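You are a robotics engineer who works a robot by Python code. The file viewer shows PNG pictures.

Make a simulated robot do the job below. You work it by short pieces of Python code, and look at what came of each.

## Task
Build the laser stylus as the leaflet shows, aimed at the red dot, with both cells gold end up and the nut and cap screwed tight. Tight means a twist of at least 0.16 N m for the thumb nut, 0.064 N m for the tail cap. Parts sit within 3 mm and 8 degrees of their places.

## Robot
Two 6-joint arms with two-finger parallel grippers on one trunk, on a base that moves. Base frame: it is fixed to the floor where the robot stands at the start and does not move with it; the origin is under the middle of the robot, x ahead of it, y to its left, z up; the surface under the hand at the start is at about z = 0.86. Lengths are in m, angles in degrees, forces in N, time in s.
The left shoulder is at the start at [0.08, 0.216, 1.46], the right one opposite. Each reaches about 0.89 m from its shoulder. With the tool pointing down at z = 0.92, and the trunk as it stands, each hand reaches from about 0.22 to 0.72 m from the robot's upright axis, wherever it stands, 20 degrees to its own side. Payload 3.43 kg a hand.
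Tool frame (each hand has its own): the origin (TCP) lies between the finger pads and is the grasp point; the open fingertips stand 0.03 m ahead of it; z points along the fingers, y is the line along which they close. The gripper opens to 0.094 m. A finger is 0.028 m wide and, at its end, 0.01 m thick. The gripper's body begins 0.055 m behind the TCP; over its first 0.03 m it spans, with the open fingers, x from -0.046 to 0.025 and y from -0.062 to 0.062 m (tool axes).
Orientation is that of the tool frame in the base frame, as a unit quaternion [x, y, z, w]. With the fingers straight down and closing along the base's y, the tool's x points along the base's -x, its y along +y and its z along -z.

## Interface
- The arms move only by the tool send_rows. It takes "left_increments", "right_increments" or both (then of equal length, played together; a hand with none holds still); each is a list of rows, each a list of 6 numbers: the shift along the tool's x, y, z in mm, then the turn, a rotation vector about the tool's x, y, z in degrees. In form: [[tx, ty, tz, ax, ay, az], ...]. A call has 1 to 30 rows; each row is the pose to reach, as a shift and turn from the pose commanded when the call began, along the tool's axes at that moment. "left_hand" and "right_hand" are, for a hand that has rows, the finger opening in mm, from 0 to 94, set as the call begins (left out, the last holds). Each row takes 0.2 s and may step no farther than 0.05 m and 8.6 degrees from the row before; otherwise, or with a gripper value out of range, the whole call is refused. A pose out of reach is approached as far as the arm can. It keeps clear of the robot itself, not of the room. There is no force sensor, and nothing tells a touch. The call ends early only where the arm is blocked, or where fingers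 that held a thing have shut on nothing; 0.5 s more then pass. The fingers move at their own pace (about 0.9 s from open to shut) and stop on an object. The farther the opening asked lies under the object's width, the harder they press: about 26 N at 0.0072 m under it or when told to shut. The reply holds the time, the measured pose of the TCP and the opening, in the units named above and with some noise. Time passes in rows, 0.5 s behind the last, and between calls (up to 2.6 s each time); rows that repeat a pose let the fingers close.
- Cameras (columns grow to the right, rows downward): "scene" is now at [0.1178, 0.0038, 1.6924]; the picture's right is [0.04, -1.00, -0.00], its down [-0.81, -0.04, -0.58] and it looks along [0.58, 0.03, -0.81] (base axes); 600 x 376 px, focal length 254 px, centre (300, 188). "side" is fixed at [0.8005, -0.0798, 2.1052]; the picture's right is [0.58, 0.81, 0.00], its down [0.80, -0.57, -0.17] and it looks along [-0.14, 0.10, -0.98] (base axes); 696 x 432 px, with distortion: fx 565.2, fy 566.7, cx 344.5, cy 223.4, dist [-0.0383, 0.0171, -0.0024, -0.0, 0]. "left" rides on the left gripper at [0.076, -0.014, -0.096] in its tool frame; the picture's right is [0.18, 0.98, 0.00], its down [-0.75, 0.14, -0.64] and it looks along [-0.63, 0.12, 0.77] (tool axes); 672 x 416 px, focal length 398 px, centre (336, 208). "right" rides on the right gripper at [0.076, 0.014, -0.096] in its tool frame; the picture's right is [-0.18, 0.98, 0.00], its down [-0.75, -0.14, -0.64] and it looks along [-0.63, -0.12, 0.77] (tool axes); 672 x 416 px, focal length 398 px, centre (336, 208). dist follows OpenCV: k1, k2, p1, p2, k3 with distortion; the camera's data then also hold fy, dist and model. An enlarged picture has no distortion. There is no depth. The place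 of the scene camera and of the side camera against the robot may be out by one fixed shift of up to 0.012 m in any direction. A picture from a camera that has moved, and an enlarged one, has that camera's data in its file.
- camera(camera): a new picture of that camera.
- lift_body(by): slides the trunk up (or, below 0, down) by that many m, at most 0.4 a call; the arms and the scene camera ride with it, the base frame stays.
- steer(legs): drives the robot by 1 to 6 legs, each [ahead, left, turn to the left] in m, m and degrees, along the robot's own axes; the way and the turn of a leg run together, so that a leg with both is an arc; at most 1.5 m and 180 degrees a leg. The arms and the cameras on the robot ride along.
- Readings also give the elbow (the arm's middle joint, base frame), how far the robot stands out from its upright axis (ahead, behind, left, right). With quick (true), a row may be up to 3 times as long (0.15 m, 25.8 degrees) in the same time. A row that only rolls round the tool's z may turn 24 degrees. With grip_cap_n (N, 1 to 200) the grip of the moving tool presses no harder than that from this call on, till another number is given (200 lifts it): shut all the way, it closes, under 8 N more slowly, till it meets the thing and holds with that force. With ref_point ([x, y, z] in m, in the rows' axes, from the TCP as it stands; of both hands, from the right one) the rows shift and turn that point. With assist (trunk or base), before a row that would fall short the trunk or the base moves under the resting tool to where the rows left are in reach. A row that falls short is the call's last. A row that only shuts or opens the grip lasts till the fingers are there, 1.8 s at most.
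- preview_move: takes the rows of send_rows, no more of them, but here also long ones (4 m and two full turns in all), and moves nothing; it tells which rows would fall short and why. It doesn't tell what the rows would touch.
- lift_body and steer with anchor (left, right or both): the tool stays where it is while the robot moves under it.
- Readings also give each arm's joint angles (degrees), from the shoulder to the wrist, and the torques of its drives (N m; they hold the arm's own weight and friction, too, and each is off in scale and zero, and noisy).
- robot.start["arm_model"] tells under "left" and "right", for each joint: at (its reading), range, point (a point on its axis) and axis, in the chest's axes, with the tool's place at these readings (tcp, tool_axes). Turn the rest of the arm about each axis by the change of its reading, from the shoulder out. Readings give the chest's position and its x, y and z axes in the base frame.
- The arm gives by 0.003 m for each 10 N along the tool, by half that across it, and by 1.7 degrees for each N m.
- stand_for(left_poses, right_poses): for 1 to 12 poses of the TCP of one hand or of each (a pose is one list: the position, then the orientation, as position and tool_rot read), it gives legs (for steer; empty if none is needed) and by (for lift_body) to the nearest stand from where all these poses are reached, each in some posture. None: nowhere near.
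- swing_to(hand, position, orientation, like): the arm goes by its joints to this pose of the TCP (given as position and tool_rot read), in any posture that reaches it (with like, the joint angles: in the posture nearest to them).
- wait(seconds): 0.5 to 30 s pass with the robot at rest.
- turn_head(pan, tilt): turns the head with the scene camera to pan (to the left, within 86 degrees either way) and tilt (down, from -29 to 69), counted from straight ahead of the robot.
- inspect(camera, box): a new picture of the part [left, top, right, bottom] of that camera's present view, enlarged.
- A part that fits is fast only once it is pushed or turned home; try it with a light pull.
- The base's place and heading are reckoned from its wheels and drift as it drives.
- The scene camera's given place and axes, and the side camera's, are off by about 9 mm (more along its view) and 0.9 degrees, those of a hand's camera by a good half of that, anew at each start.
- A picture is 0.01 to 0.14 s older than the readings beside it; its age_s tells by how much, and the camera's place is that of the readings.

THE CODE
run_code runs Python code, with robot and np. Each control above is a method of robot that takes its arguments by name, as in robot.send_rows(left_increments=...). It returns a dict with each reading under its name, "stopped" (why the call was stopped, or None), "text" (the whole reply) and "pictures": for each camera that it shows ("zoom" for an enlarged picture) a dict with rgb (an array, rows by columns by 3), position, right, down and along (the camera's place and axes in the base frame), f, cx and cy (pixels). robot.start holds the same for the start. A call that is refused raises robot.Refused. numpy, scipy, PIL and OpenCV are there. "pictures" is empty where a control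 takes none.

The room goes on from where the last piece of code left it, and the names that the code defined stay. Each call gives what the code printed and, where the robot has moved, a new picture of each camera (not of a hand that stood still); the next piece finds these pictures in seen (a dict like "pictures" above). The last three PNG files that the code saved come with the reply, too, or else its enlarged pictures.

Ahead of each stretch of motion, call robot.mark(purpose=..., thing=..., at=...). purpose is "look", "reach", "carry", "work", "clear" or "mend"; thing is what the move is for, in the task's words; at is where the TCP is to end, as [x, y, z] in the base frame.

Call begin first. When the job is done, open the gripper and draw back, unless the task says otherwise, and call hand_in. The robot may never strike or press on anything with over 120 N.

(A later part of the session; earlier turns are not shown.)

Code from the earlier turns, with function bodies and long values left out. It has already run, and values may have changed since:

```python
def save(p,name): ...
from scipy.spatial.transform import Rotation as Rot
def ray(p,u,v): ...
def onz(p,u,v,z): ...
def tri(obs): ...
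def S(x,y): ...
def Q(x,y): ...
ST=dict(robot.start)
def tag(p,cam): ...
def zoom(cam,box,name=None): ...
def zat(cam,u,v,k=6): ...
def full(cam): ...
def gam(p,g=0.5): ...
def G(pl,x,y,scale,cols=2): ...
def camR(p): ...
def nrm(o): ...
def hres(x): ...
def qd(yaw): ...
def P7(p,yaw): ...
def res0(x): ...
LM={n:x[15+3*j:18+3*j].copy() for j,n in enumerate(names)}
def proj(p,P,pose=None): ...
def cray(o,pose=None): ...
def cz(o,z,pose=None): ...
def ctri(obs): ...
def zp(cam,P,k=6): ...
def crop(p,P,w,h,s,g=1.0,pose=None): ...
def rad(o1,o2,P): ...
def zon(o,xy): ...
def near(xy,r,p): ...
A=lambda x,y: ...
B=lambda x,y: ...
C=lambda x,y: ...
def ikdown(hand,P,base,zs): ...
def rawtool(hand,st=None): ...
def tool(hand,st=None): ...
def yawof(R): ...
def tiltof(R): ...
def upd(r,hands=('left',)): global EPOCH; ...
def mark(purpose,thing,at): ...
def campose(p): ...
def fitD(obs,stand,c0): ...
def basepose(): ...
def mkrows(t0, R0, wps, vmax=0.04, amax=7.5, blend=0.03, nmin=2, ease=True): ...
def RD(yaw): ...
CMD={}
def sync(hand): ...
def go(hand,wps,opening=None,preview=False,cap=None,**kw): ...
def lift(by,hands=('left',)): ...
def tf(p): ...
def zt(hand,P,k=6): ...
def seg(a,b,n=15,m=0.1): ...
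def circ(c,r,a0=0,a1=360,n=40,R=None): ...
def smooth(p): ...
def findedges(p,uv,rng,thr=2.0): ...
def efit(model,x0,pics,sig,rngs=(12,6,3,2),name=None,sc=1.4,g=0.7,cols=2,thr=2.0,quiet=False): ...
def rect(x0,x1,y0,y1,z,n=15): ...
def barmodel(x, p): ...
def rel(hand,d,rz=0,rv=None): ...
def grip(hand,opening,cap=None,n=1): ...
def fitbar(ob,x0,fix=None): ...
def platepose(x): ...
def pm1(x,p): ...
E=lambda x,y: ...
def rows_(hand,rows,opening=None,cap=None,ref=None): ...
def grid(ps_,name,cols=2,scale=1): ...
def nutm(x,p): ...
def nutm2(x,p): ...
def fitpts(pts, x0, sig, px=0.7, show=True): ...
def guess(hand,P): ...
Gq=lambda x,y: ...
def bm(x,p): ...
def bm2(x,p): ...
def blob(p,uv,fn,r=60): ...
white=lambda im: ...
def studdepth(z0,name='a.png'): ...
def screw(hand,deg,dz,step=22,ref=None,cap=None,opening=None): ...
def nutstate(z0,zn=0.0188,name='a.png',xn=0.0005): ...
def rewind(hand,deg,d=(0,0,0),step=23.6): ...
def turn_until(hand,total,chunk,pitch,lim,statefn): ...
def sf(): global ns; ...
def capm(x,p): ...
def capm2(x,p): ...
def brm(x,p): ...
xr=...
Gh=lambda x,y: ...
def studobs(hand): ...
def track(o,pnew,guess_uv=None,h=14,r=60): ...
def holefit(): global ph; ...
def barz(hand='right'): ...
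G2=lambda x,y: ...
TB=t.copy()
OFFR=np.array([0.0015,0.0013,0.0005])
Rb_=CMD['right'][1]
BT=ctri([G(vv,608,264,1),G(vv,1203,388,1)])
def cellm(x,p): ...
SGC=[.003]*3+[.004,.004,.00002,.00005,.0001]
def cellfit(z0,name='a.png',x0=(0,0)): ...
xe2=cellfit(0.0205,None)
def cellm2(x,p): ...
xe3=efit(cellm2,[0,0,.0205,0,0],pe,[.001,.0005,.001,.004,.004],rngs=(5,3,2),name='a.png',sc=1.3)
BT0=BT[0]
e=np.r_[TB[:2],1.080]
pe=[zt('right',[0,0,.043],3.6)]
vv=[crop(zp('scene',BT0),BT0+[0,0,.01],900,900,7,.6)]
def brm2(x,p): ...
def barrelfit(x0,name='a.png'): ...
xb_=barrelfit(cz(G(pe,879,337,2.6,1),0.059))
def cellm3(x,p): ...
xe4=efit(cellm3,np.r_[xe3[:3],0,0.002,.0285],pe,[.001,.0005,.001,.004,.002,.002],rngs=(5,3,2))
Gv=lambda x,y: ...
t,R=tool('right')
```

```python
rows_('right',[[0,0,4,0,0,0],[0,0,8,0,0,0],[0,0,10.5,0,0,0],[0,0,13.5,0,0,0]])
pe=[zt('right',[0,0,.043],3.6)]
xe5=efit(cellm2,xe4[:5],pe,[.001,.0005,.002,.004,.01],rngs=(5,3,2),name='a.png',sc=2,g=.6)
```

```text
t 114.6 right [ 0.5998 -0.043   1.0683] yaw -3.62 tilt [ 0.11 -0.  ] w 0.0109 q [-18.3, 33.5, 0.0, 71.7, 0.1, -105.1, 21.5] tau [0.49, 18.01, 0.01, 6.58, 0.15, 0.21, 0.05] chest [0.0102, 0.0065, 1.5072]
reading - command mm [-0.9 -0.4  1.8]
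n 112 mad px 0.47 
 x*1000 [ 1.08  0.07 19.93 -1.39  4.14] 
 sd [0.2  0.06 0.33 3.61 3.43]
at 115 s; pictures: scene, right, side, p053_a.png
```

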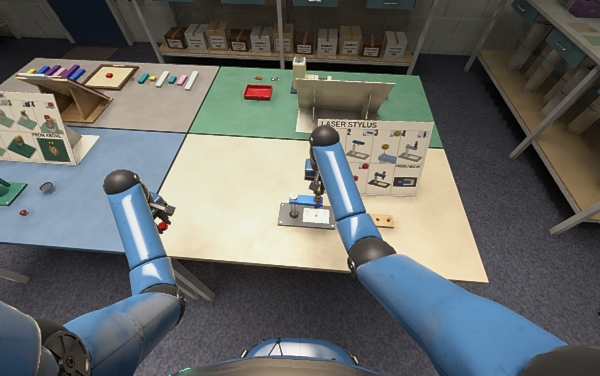

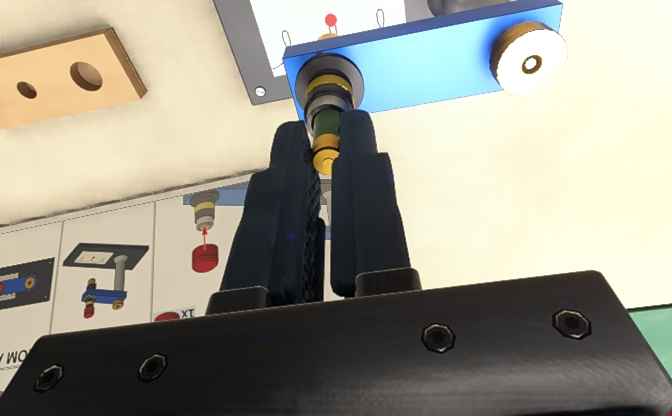

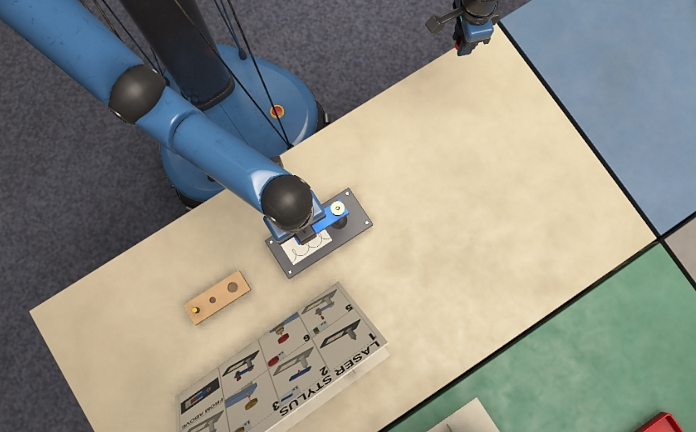

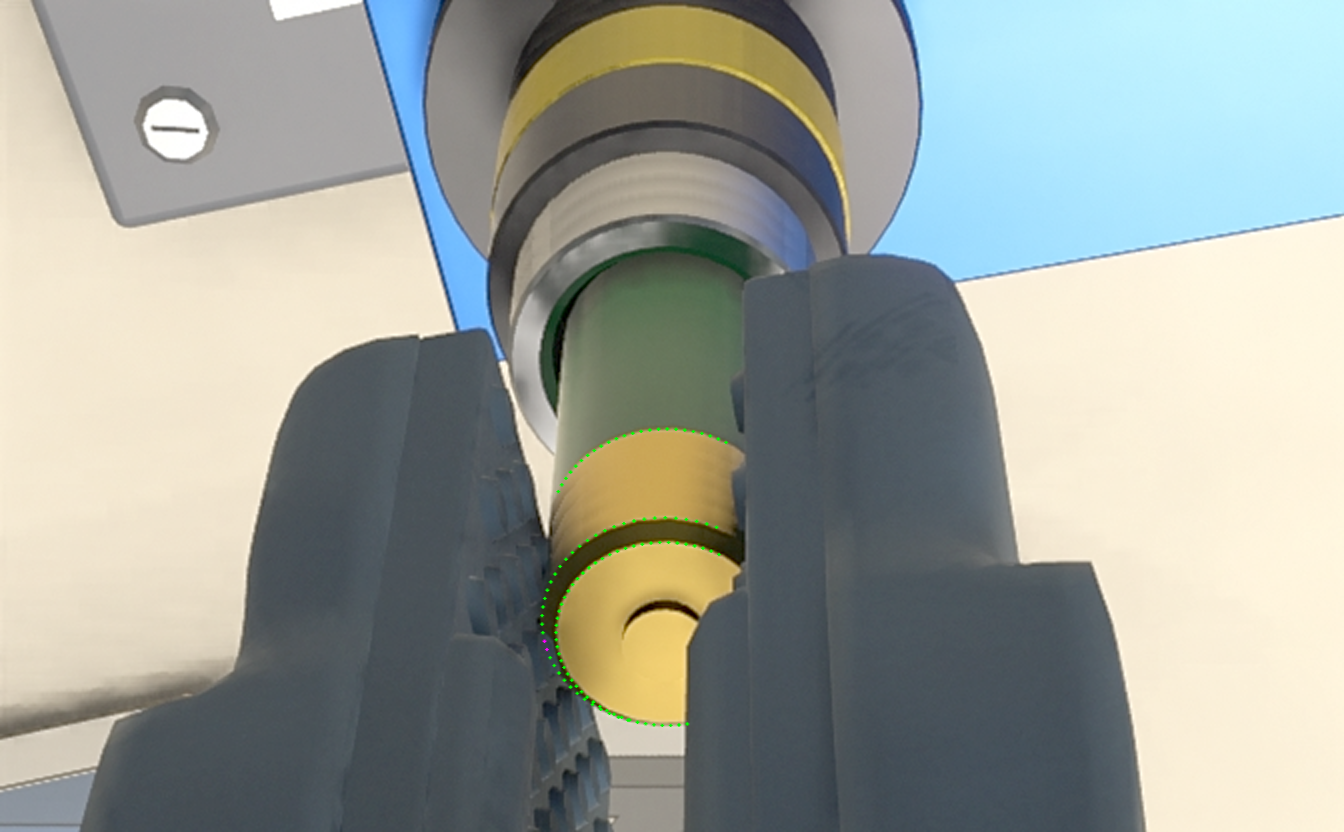

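```python
rows_('right',[[0,0,4,0,0,0],[0,0,9,0,0,0],[0,0,12.5,0,0,0],[0,0,14.5,0,0,0]])
pe=[zt('right',[0,0,.043],3.6)];grid([gam(p,.6) for p in pe],'a.png',1,2)
```

```text
t 115.7 right [ 0.601  -0.0427  1.0514] yaw -3.62 tilt [ 0.11 -0.  ] w 0.0109 q [-18.3, 33.2, 0.0, 69.5, 0.1, -102.5, 21.5] tau [0.68, 17.73, 0.05, 6.68, 0.16, 0.2, 0.11] chest [0.0103, 0.0066, 1.5072]
reading - command mm [ 0.3 -0.1 -0.6]
at 116 s; pictures: scene, right, side, p054_a.png
```

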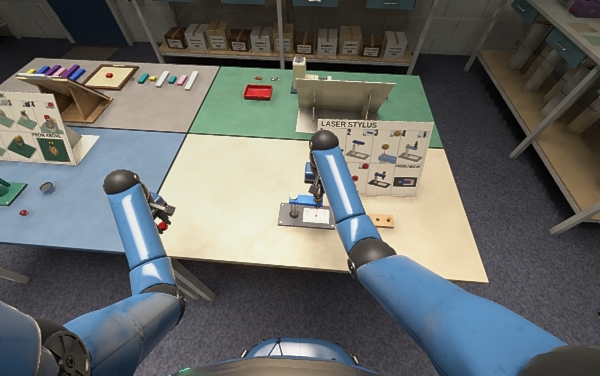

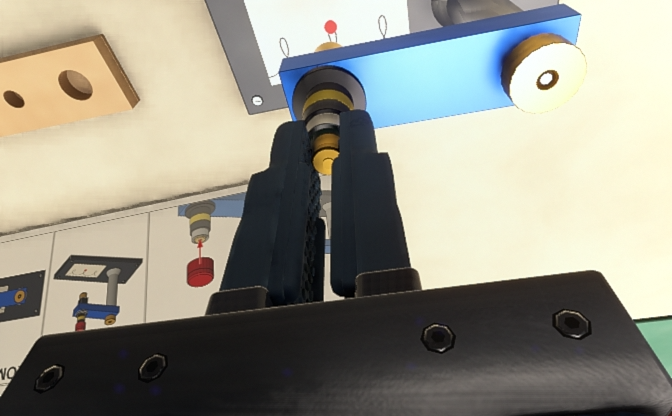

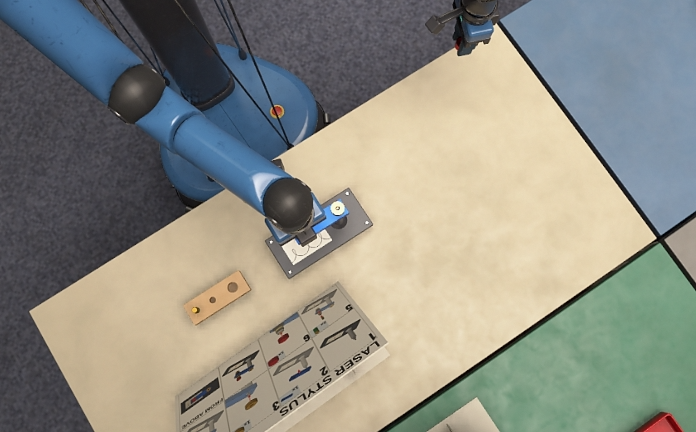

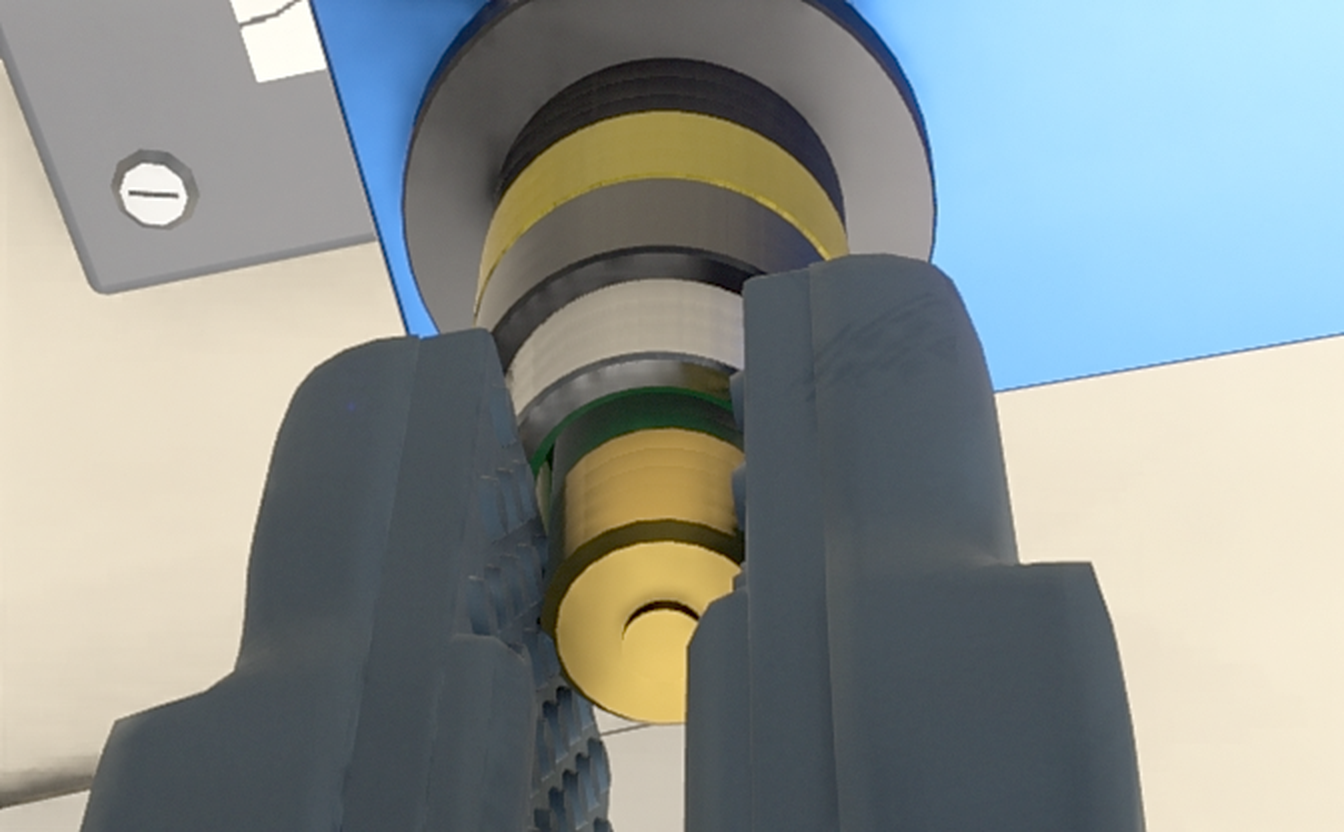

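```python
t=CMD['right'][0]
mark('clear','first cell',[t[0],t[1],1.068])
grip('right',26)
pe=[zt('right',[0,0,.043],3.6)];grid([gam(p,.6) for p in pe],'a.png',1,1.3)
```

```text
t 116.2 right [ 0.5989 -0.043   1.0511] yaw -3.62 tilt [ 0.11 -0.  ] w 0.0257 q [-18.3, 33.0, 0.0, 69.6, 0.1, -102.5, 21.5] tau [0.95, 18.37, -0.21, 6.73, 0.12, 0.09, 0.11] chest [0.0102, 0.0067, 1.5072]
at 116 s; pictures: scene, right, side, p055_a.png
```

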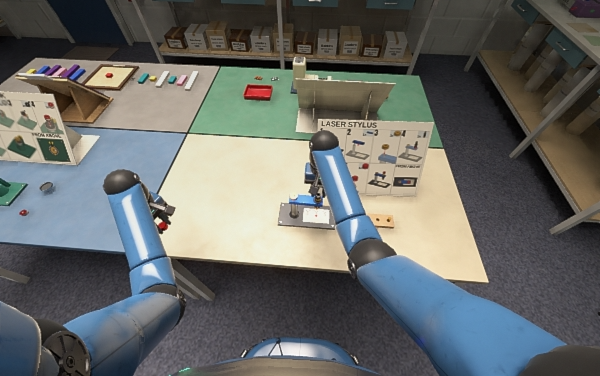

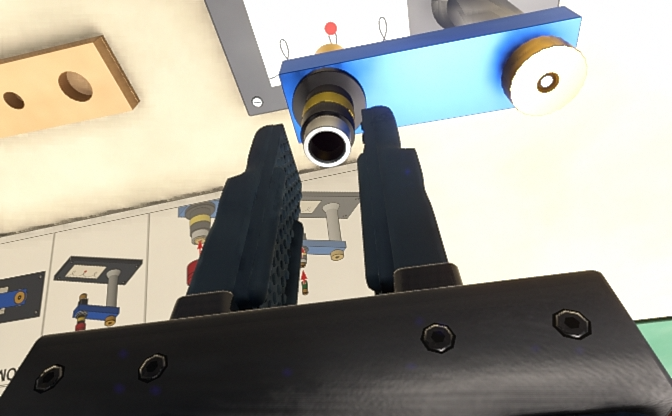

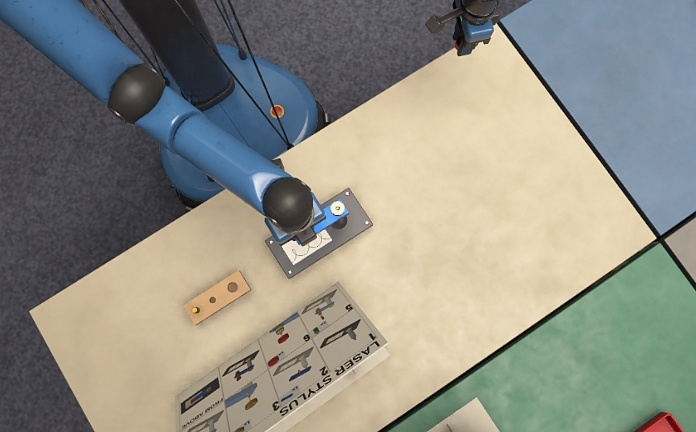

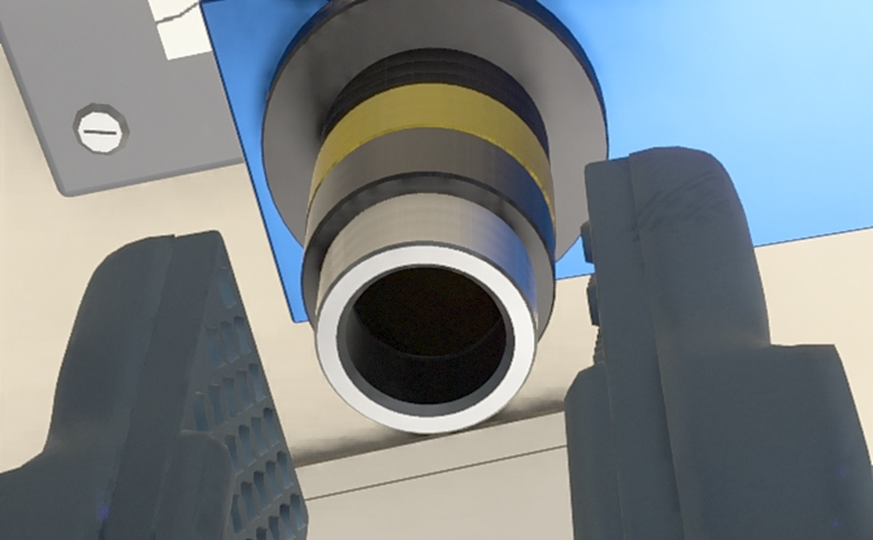

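```python
C2=LM['c2'];t=CMD['right'][0]
mark('reach','second cell',[*C2[:2],0.912])
e=np.r_[C2[:2],0.931]+OFFR+[0.0003,-0.0003,0]
go('right',[([t[0],t[1],1.068],Rb_),([e[0],t[1]-0.07,1.064],Rb_),([e[0],e[1]+0.005,0.97],Rb_),(e,Rb_)],blend=0.012,vmax=0.035)
t,R=tool('right');c0=R.T@(C2-t);print(c0)
pe=[zt('right',c0+[0,0,.006],6)]
oc=blob(pe[0],proj(pe[0],c0),lambda im:(im[...,0]>200)&(im[...,1]>165)&(im[...,2]<125));c0=cz(oc,0.0403);print(c0)
xe=efit(cellm,np.r_[c0,0,0,.00525,.001,.0092],pe,[.002]*3+[.005,.005,.00002,.00005,.0001],rngs=(4,3,2),name='a.png',sc=1.3)
vv=[crop(zp('side',BT0),BT0,700,600,6,.5)];grid(vv,'b.png')
```

```text
t 119.2 right [ 0.5883 -0.3189  0.9301] yaw -3.62 tilt [-0.11  0.12] w 0.0257 q [11.5, 29.3, 0.0, 54.2, 0.1, -83.5, -8.4] tau [0.6, 17.65, -0.05, 6.32, 0.01, 0.19, 0.12] chest [0.01, 0.0064, 1.5072]
12 rows; reading - command mm [-1.2 -1.4 -1.4]
[0.0005 0.0003 0.0379]
[0.0006 0.0005 0.0403]
n 159 mad px 0.27 
 x*1000 [ 0.44  0.43 40.42 -1.18 21.36  5.26  1.04  9.05] 
 sd [0.18 0.04 0.32 2.36 4.87 0.01 0.03 0.11]
at 119 s; pictures: scene, right, side, p056_a.png, p057_b.png
```

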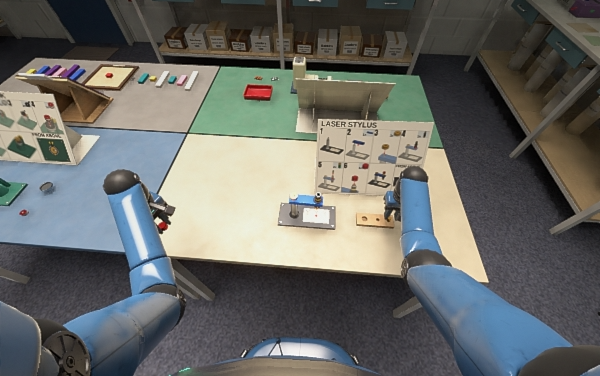

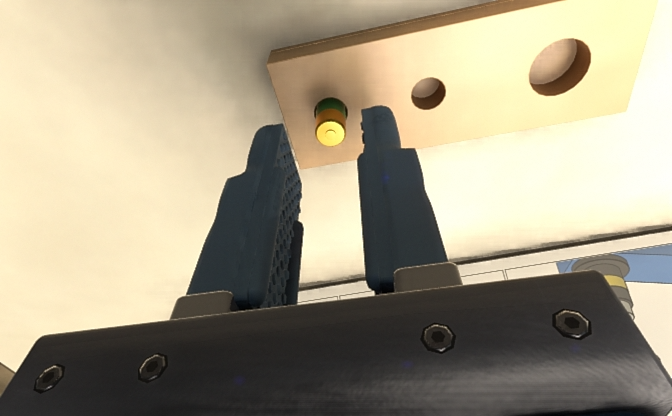

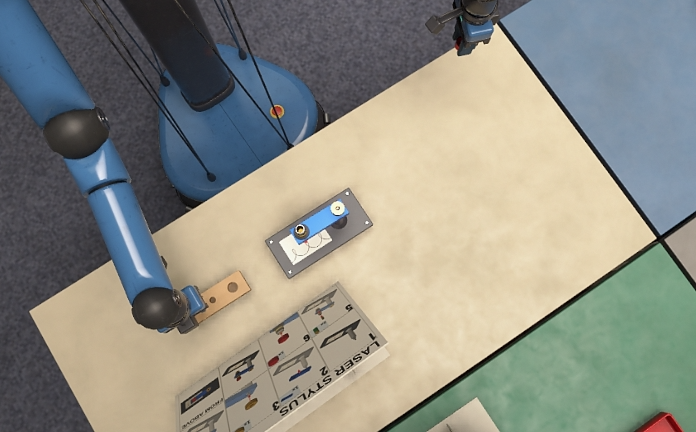

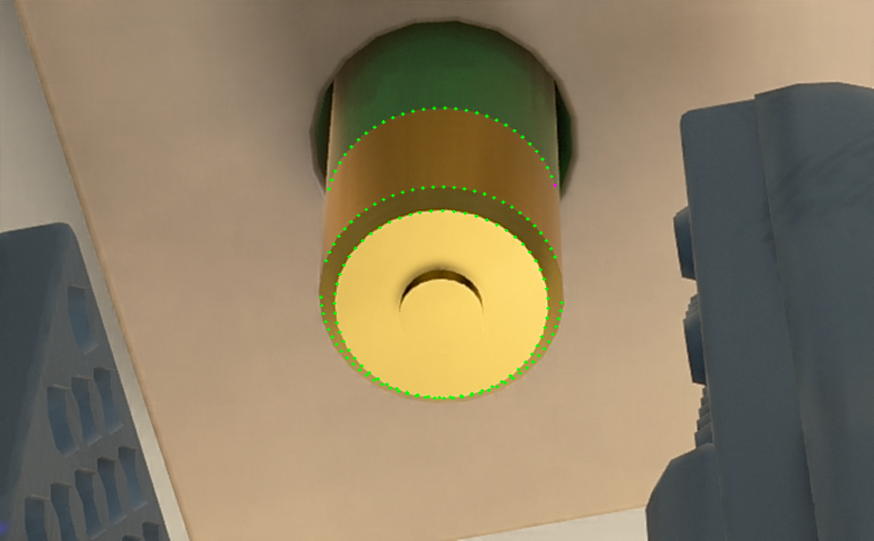

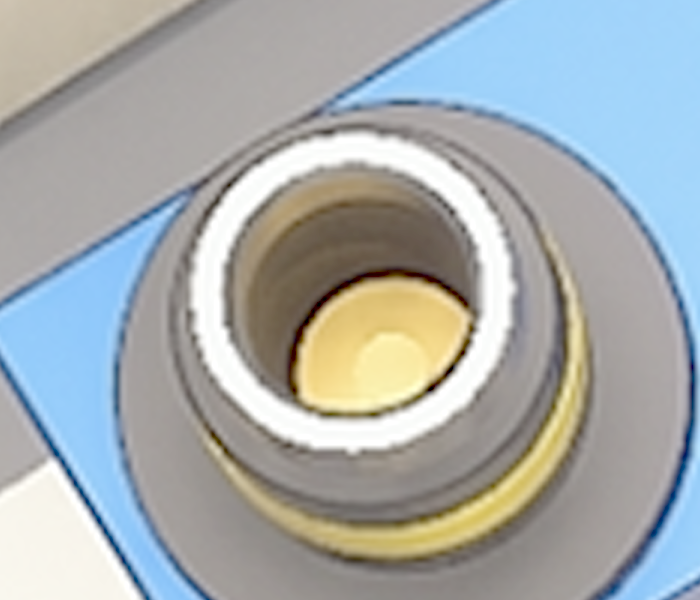

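```python
print('cell 1 nub z',zon(G(vv,392,366,1,1),cz(G(vv,353,290,1,1),BT0[2])))
go('right',[rel('right',[0.0004,0.0003,0.0197])],vmax=0.02)
grip('right',0)
pe=[zt('right',[0,0,.03],5)]
xe3=efit(cellm2,[0.0003,0,.021,0,0],pe,[.001,.0005,.001,.004,.004],rngs=(5,3,2),name='a.png',sc=1.3)
if 0.0095<ST['right_gripper_width']<0.0125:
    t=CMD['right'][0]
    mark('carry','second cell into the barrel',[*BT0[:2],1.053])
    e=np.r_[TB[:2],1.078]
    go('right',[([t[0],t[1],t[2]+0.05],Rb_),([e[0]-0.003,e[1]-0.07,e[2]+0.004],Rb_),(e,Rb_)],blend=0.025,vmax=0.035)
    pe=[zt('right',[0,0,.043],3.6)];grid([gam(p,.6) for p in pe],'a.png',1,2.6)
```

```text
cell 1 nub z 0.9954961889713436
t 120.1 right [ 0.5879 -0.3175  0.9114] yaw -3.62 tilt [-0.11  0.12] w 0.0257 q [11.4, 30.4, 0.0, 48.9, 0.1, -79.2, -8.3] tau [0.53, 17.46, 0.16, 6.34, 0.07, 0.17, 0.13] chest [0.0104, 0.0065, 1.5072]
3 rows; reading - command mm [-1.2 -0.4 -0.4]
t 121.4 right [ 0.5883 -0.3174  0.9118] yaw -3.62 tilt [-0.11  0.12] w 0.0112 q [11.4, 30.5, 0.0, 48.6, 0.1, -79.1, -8.2] tau [0.95, 16.51, -0.13, 6.39, 0.04, 0.05, 0.09] chest [0.01, 0.0066, 1.5072]
n 112 mad px 0.24 
 x*1000 [ 0.25 -0.19 20.58 -3.39 11.79] 
 sd [0.11 0.03 0.17 3.71 2.  ]
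t 124.6 right [ 0.5991 -0.0422  1.0782] yaw -3.62 tilt [-0.11  0.12] w 0.0112 q [-18.4, 33.8, 0.0, 73.2, 0.0, -107.0, 21.6] tau [1.49, 18.0, 0.04, 6.95, 0.17, 0.15, 0.02] chest [0.0102, 0.0065, 1.5072]
13 rows; reading - command mm [-1.6  0.5  0.2]
at 125 s; pictures: scene, right, side, p058_a.png, p059_a.png
```

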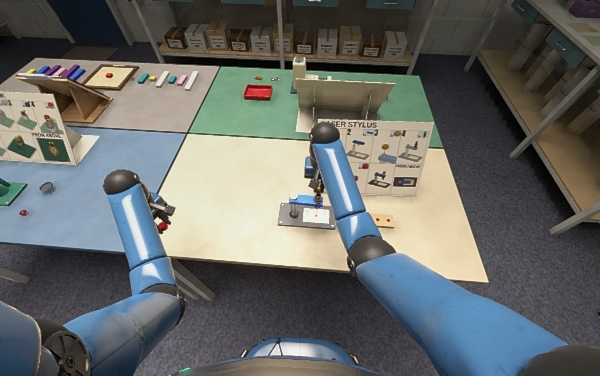

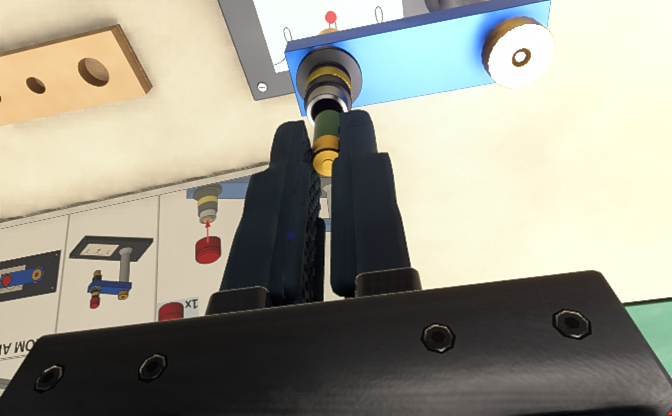

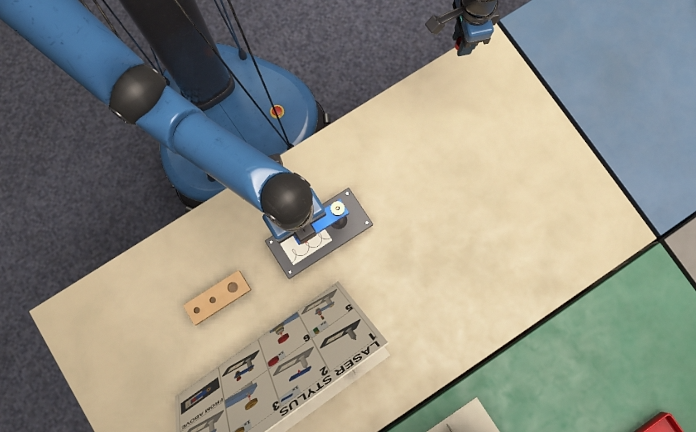

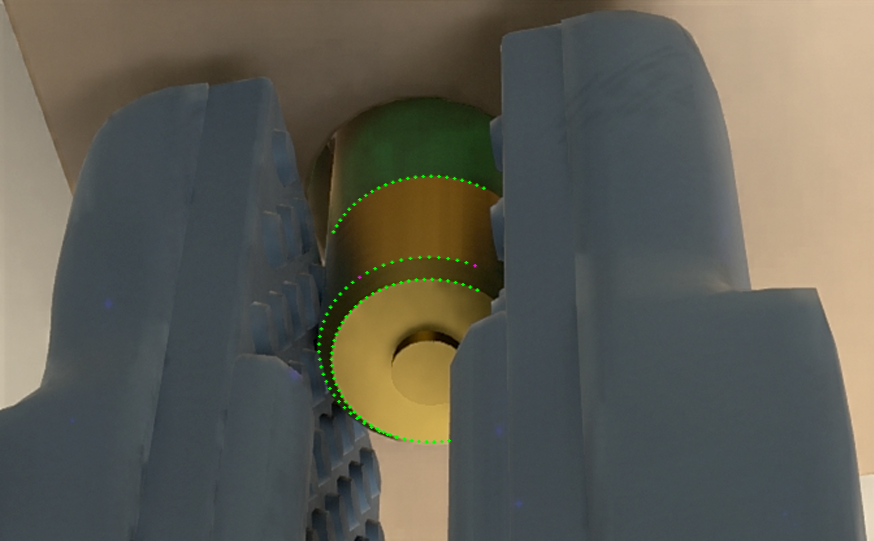

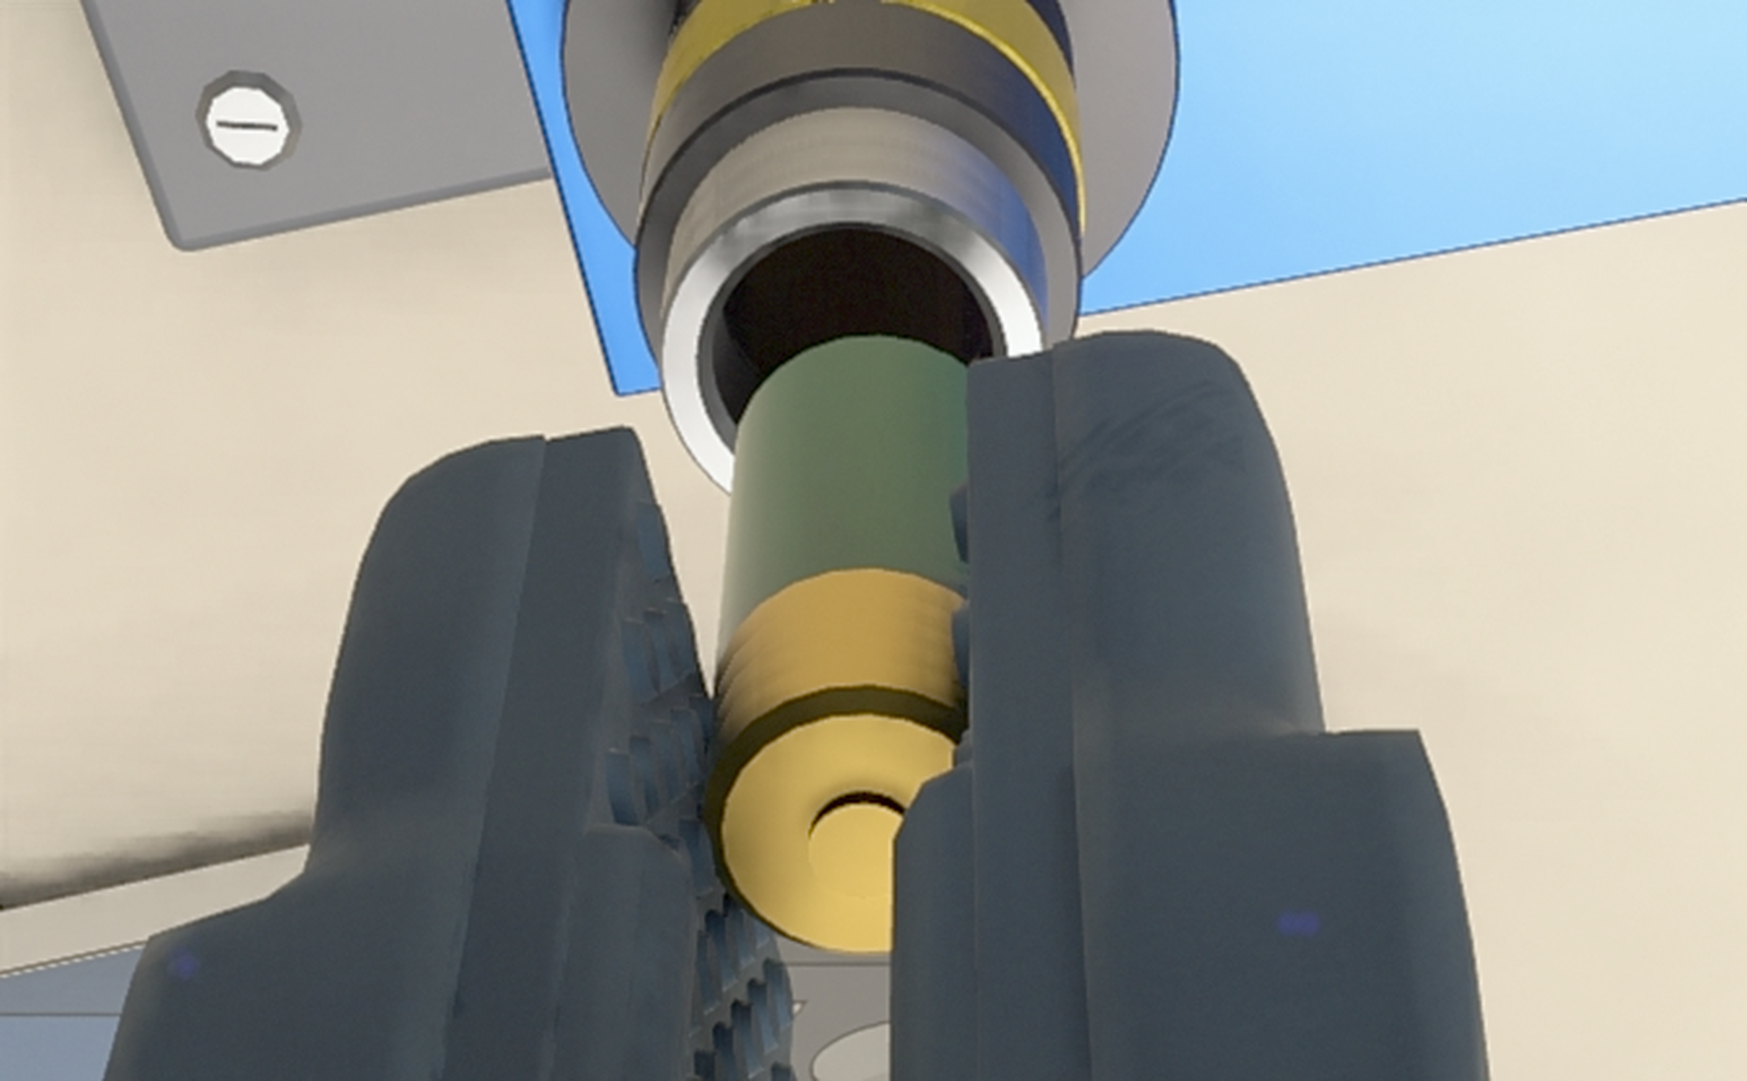

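```python
xb_=barrelfit(cz(G(pe,853,363,2.6,1),0.0583),None)
d=(xb_[:2]-[0.00045,-0.0001])*1000*0.7;print(d)
if np.abs(d).max()<1.5:
    rows_('right',[[d[0],d[1],3,0,0,0],[d[0],d[1],6.5,0,0,0],[d[0],d[1],9,0,0,0],[d[0],d[1],12,0,0,0]])
    pe=[zt('right',[0,0,.043],3.6)];grid([gam(p,.6) for p in pe],'a.png',1,2)
```

```text
n 148 mad px 0.21 
 x*1000 [  0.14  -1.24  58.65 -12.38   1.66] 
 sd [0.06 0.02 0.15 0.58 0.94]
[-0.2195 -0.7964]
t 125.7 right [ 0.6004 -0.044   1.0656] yaw -3.62 tilt [-0.11  0.12] w 0.0112 q [-18.2, 33.6, 0.0, 71.4, 0.1, -105.0, 21.4] tau [0.68, 18.84, 0.16, 6.42, 0.1, 0.22, 0.08] chest [0.0102, 0.0066, 1.5072]
reading - command mm [-0.5 -0.6 -0.4]
at 126 s; pictures: scene, right, side, p060_a.png
```

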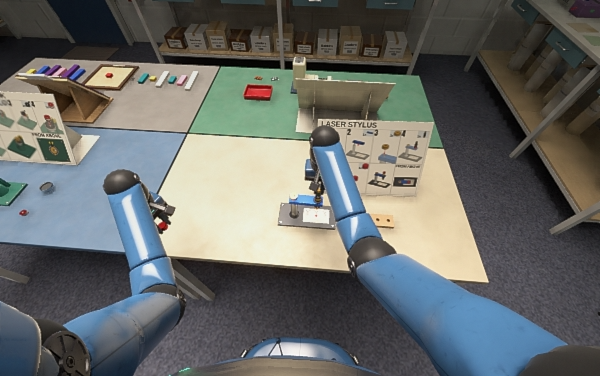

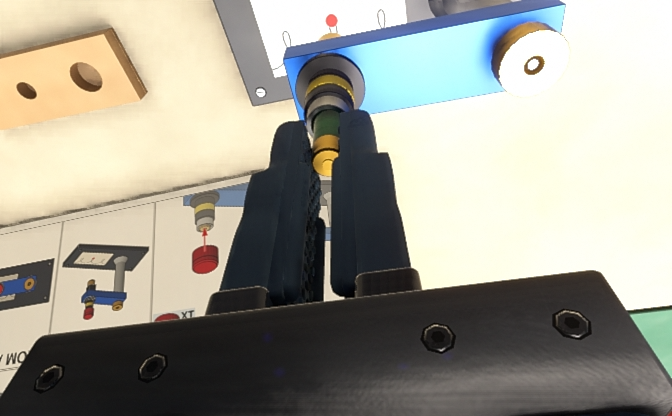

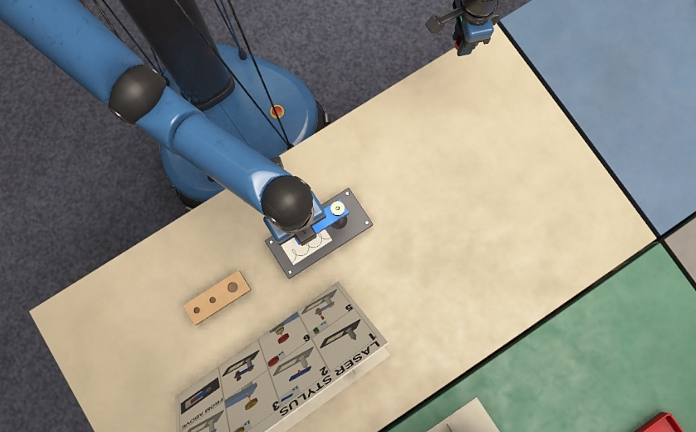

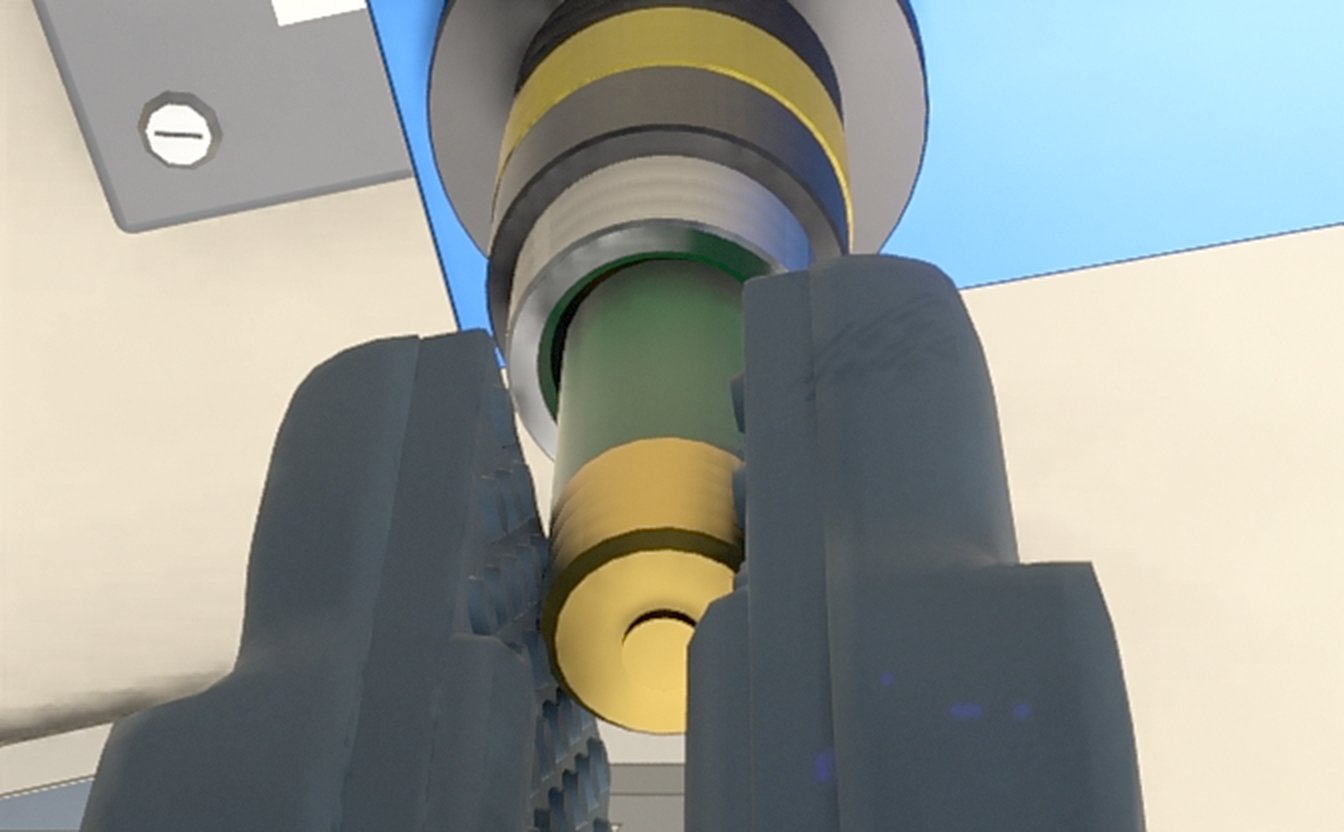

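```python
rows_('right',[[0,0,4,0,0,0],[0,0,9,0,0,0],[0,0,12.3,0,0,0],[0,0,14.2,0,0,0]])
t=CMD['right'][0]
mark('clear','second cell',[0.50,-0.42,1.07])
grip('right',30)
pe=[zt('right',[0,0,.040],4)]
xb_=efit(brm2,[0.0003,0,.0325,-.012,0],pe,[.002]*3+[.004,.004],rngs=(8,4,2),name='a.png',sc=2,g=.6)
```

```text
t 126.9 right [ 0.6014 -0.0428  1.0512] yaw -3.62 tilt [-0.11  0.12] w 0.0112 q [-18.2, 33.2, 0.0, 69.3, 0.1, -102.5, 21.4] tau [0.41, 17.99, 0.05, 7.14, 0.09, 0.14, 0.11] chest [0.0103, 0.0066, 1.5072]
reading - command mm [ 0.6  0.6 -0.6]
t 127.8 right [ 0.6019 -0.0425  1.0514] yaw -3.62 tilt [-0.11  0.12] w 0.0299 q [-18.2, 33.3, 0.0, 69.2, 0.1, -102.4, 21.4] tau [0.83, 18.66, 0.05, 6.81, 0.1, 0.05, 0.06] chest [0.0103, 0.0066, 1.5072]
n 132 mad px 0.23 
 x*1000 [  0.68  -0.08  31.28 -12.15   1.23] 
 sd [0.07 0.02 0.14 0.57 0.96]
at 128 s; pictures: scene, right, side, p061_a.png
```

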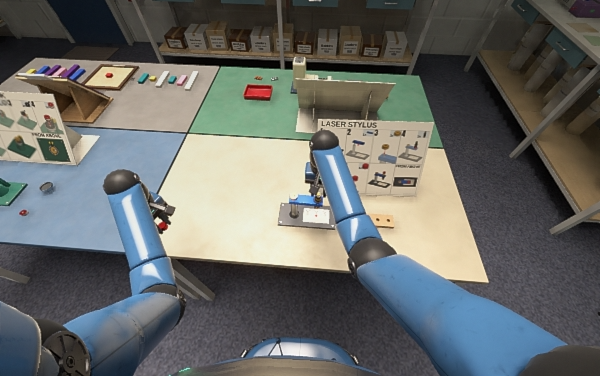

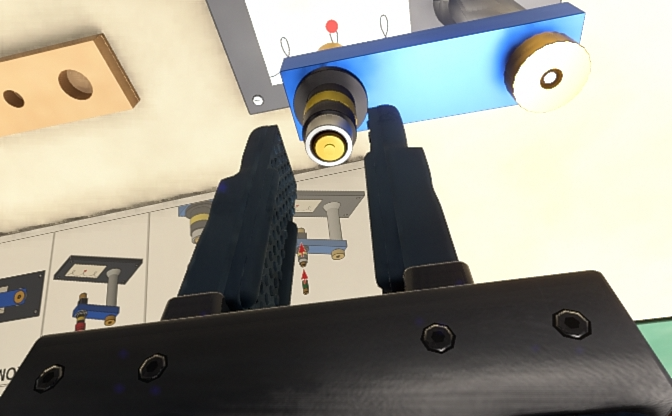

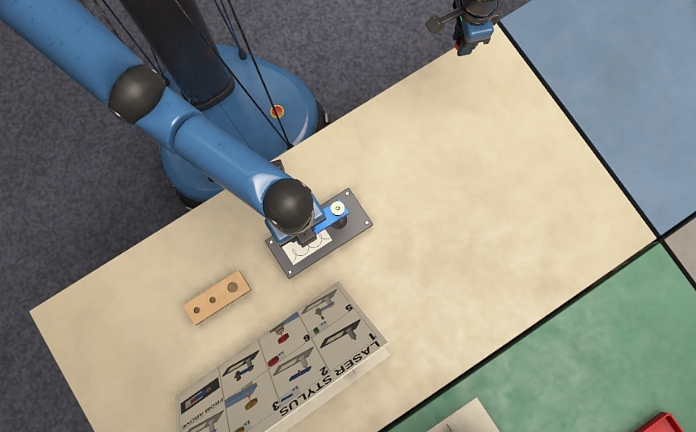

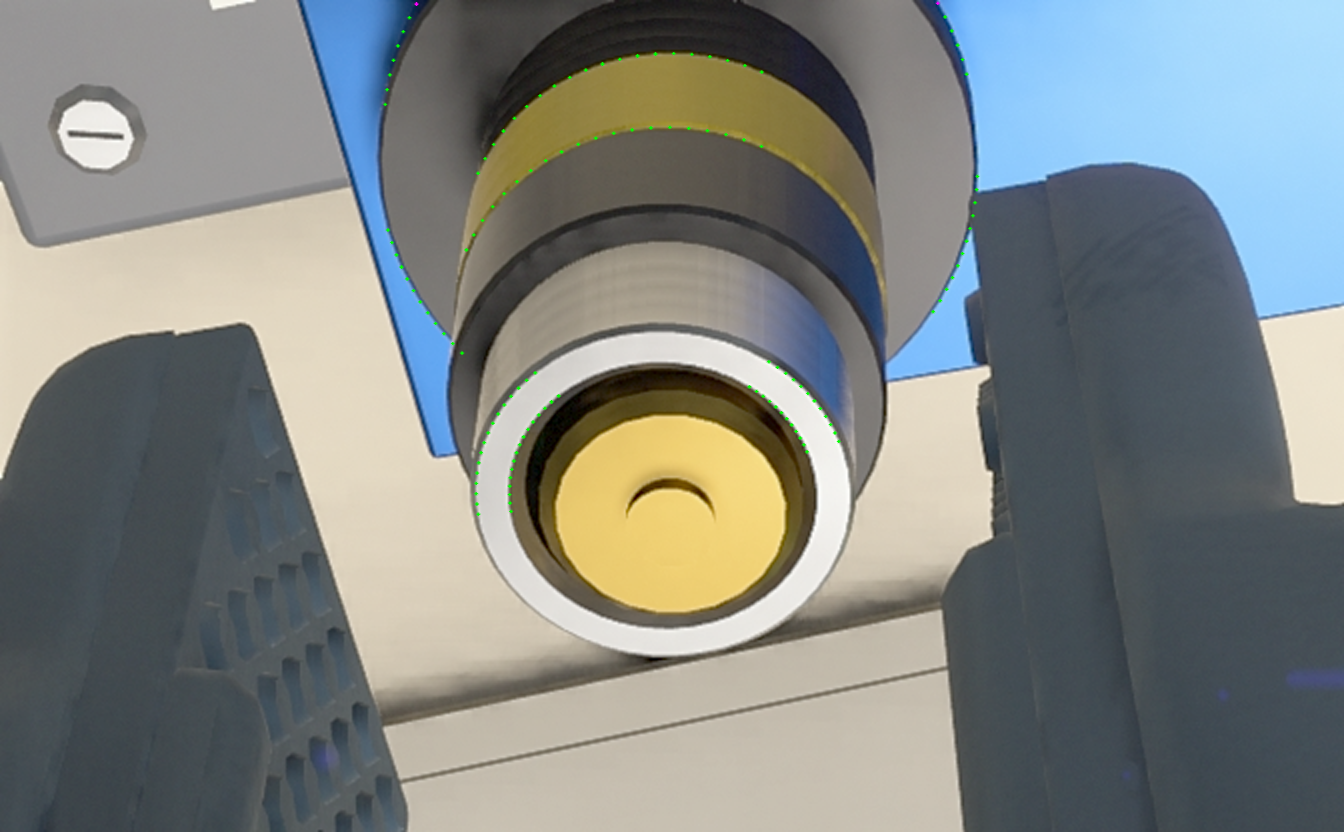

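```python
tr=CMD['right'][0];tl=CMD['left'][0];Rc=RD(136)
e=np.r_[BT0[:2],1.062]
print(ikdown('left',e,basepose(),1.507))
wr=[([tr[0],tr[1],1.07],Rb_),([tr[0]-0.015,tr[1]-0.07,1.07],Rb_),([0.50,-0.44,1.04],RD(-15))]
wl=[([e[0]-0.03,e[1]+0.15,1.066],RD(118)),(e,Rc)]
rr=mkrows(*CMD['right'],wr,blend=0.012);rl=mkrows(*CMD['left'],wl,vmax=0.035)
n=max(len(rr),len(rl));rr+=[rr[-1]]*(n-len(rr));rl+=[rl[-1]]*(n-len(rl));print(n)
pv=robot.preview_move(left_increments=rl,right_increments=rr)['text'];print(pv)
if 'every row' in pv:
    mark('carry','tail cap onto the barrel',[*BT0[:2],1.05])
    upd(robot.send_rows(left_increments=rl,right_increments=rr),('left','right'));CMD['left']=(e,Rc);CMD['right']=(np.array(wr[-1][0]),wr[-1][1])
    pc=[zt('left',[0,0,.042],2.8)];grid([gam(p,.6) for p in pc],'a.png',1,2.6)
    vv=[crop(zp('scene',BT0),BT0+[0,0,.0],900,900,7,.6)];grid(vv,'b.png')
```

```text
{'az': np.float64(-27.2), 'j2': np.float64(39.9), 'j4': np.float64(59.3), 'j6': np.float64(-99.2), 'd': np.float64(0.58), 'D': np.float64(0.628), 'ez': np.float64(1.253)}
17
every row is in reach
t 131.7 left [ 0.5994 -0.046   1.0604] yaw 136.15 tilt [-0.11  0.04] w 0.026 q [-26.7, 40.1, 0.0, 59.0, 0.1, -99.2, 163.2] tau [-0.93, 20.34, 0.99, 8.12, 0.05, 0.01, -0.01] chest [0.0104, 0.0065, 1.5072]
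t 131.7 right [ 0.4981 -0.4397  1.0404] yaw -14.89 tilt [ 0.21 -0.14] w 0.0299 q [28.1, 20.8, 0.0, 87.6, 0.0, -108.2, -13.6] tau [0.92, 15.02, 0.03, 6.44, 0.09, 0.1, 0.09] chest [0.0104, 0.0065, 1.5072]
at 132 s; pictures: scene, right, left, side, p062_a.png, p063_b.png
```

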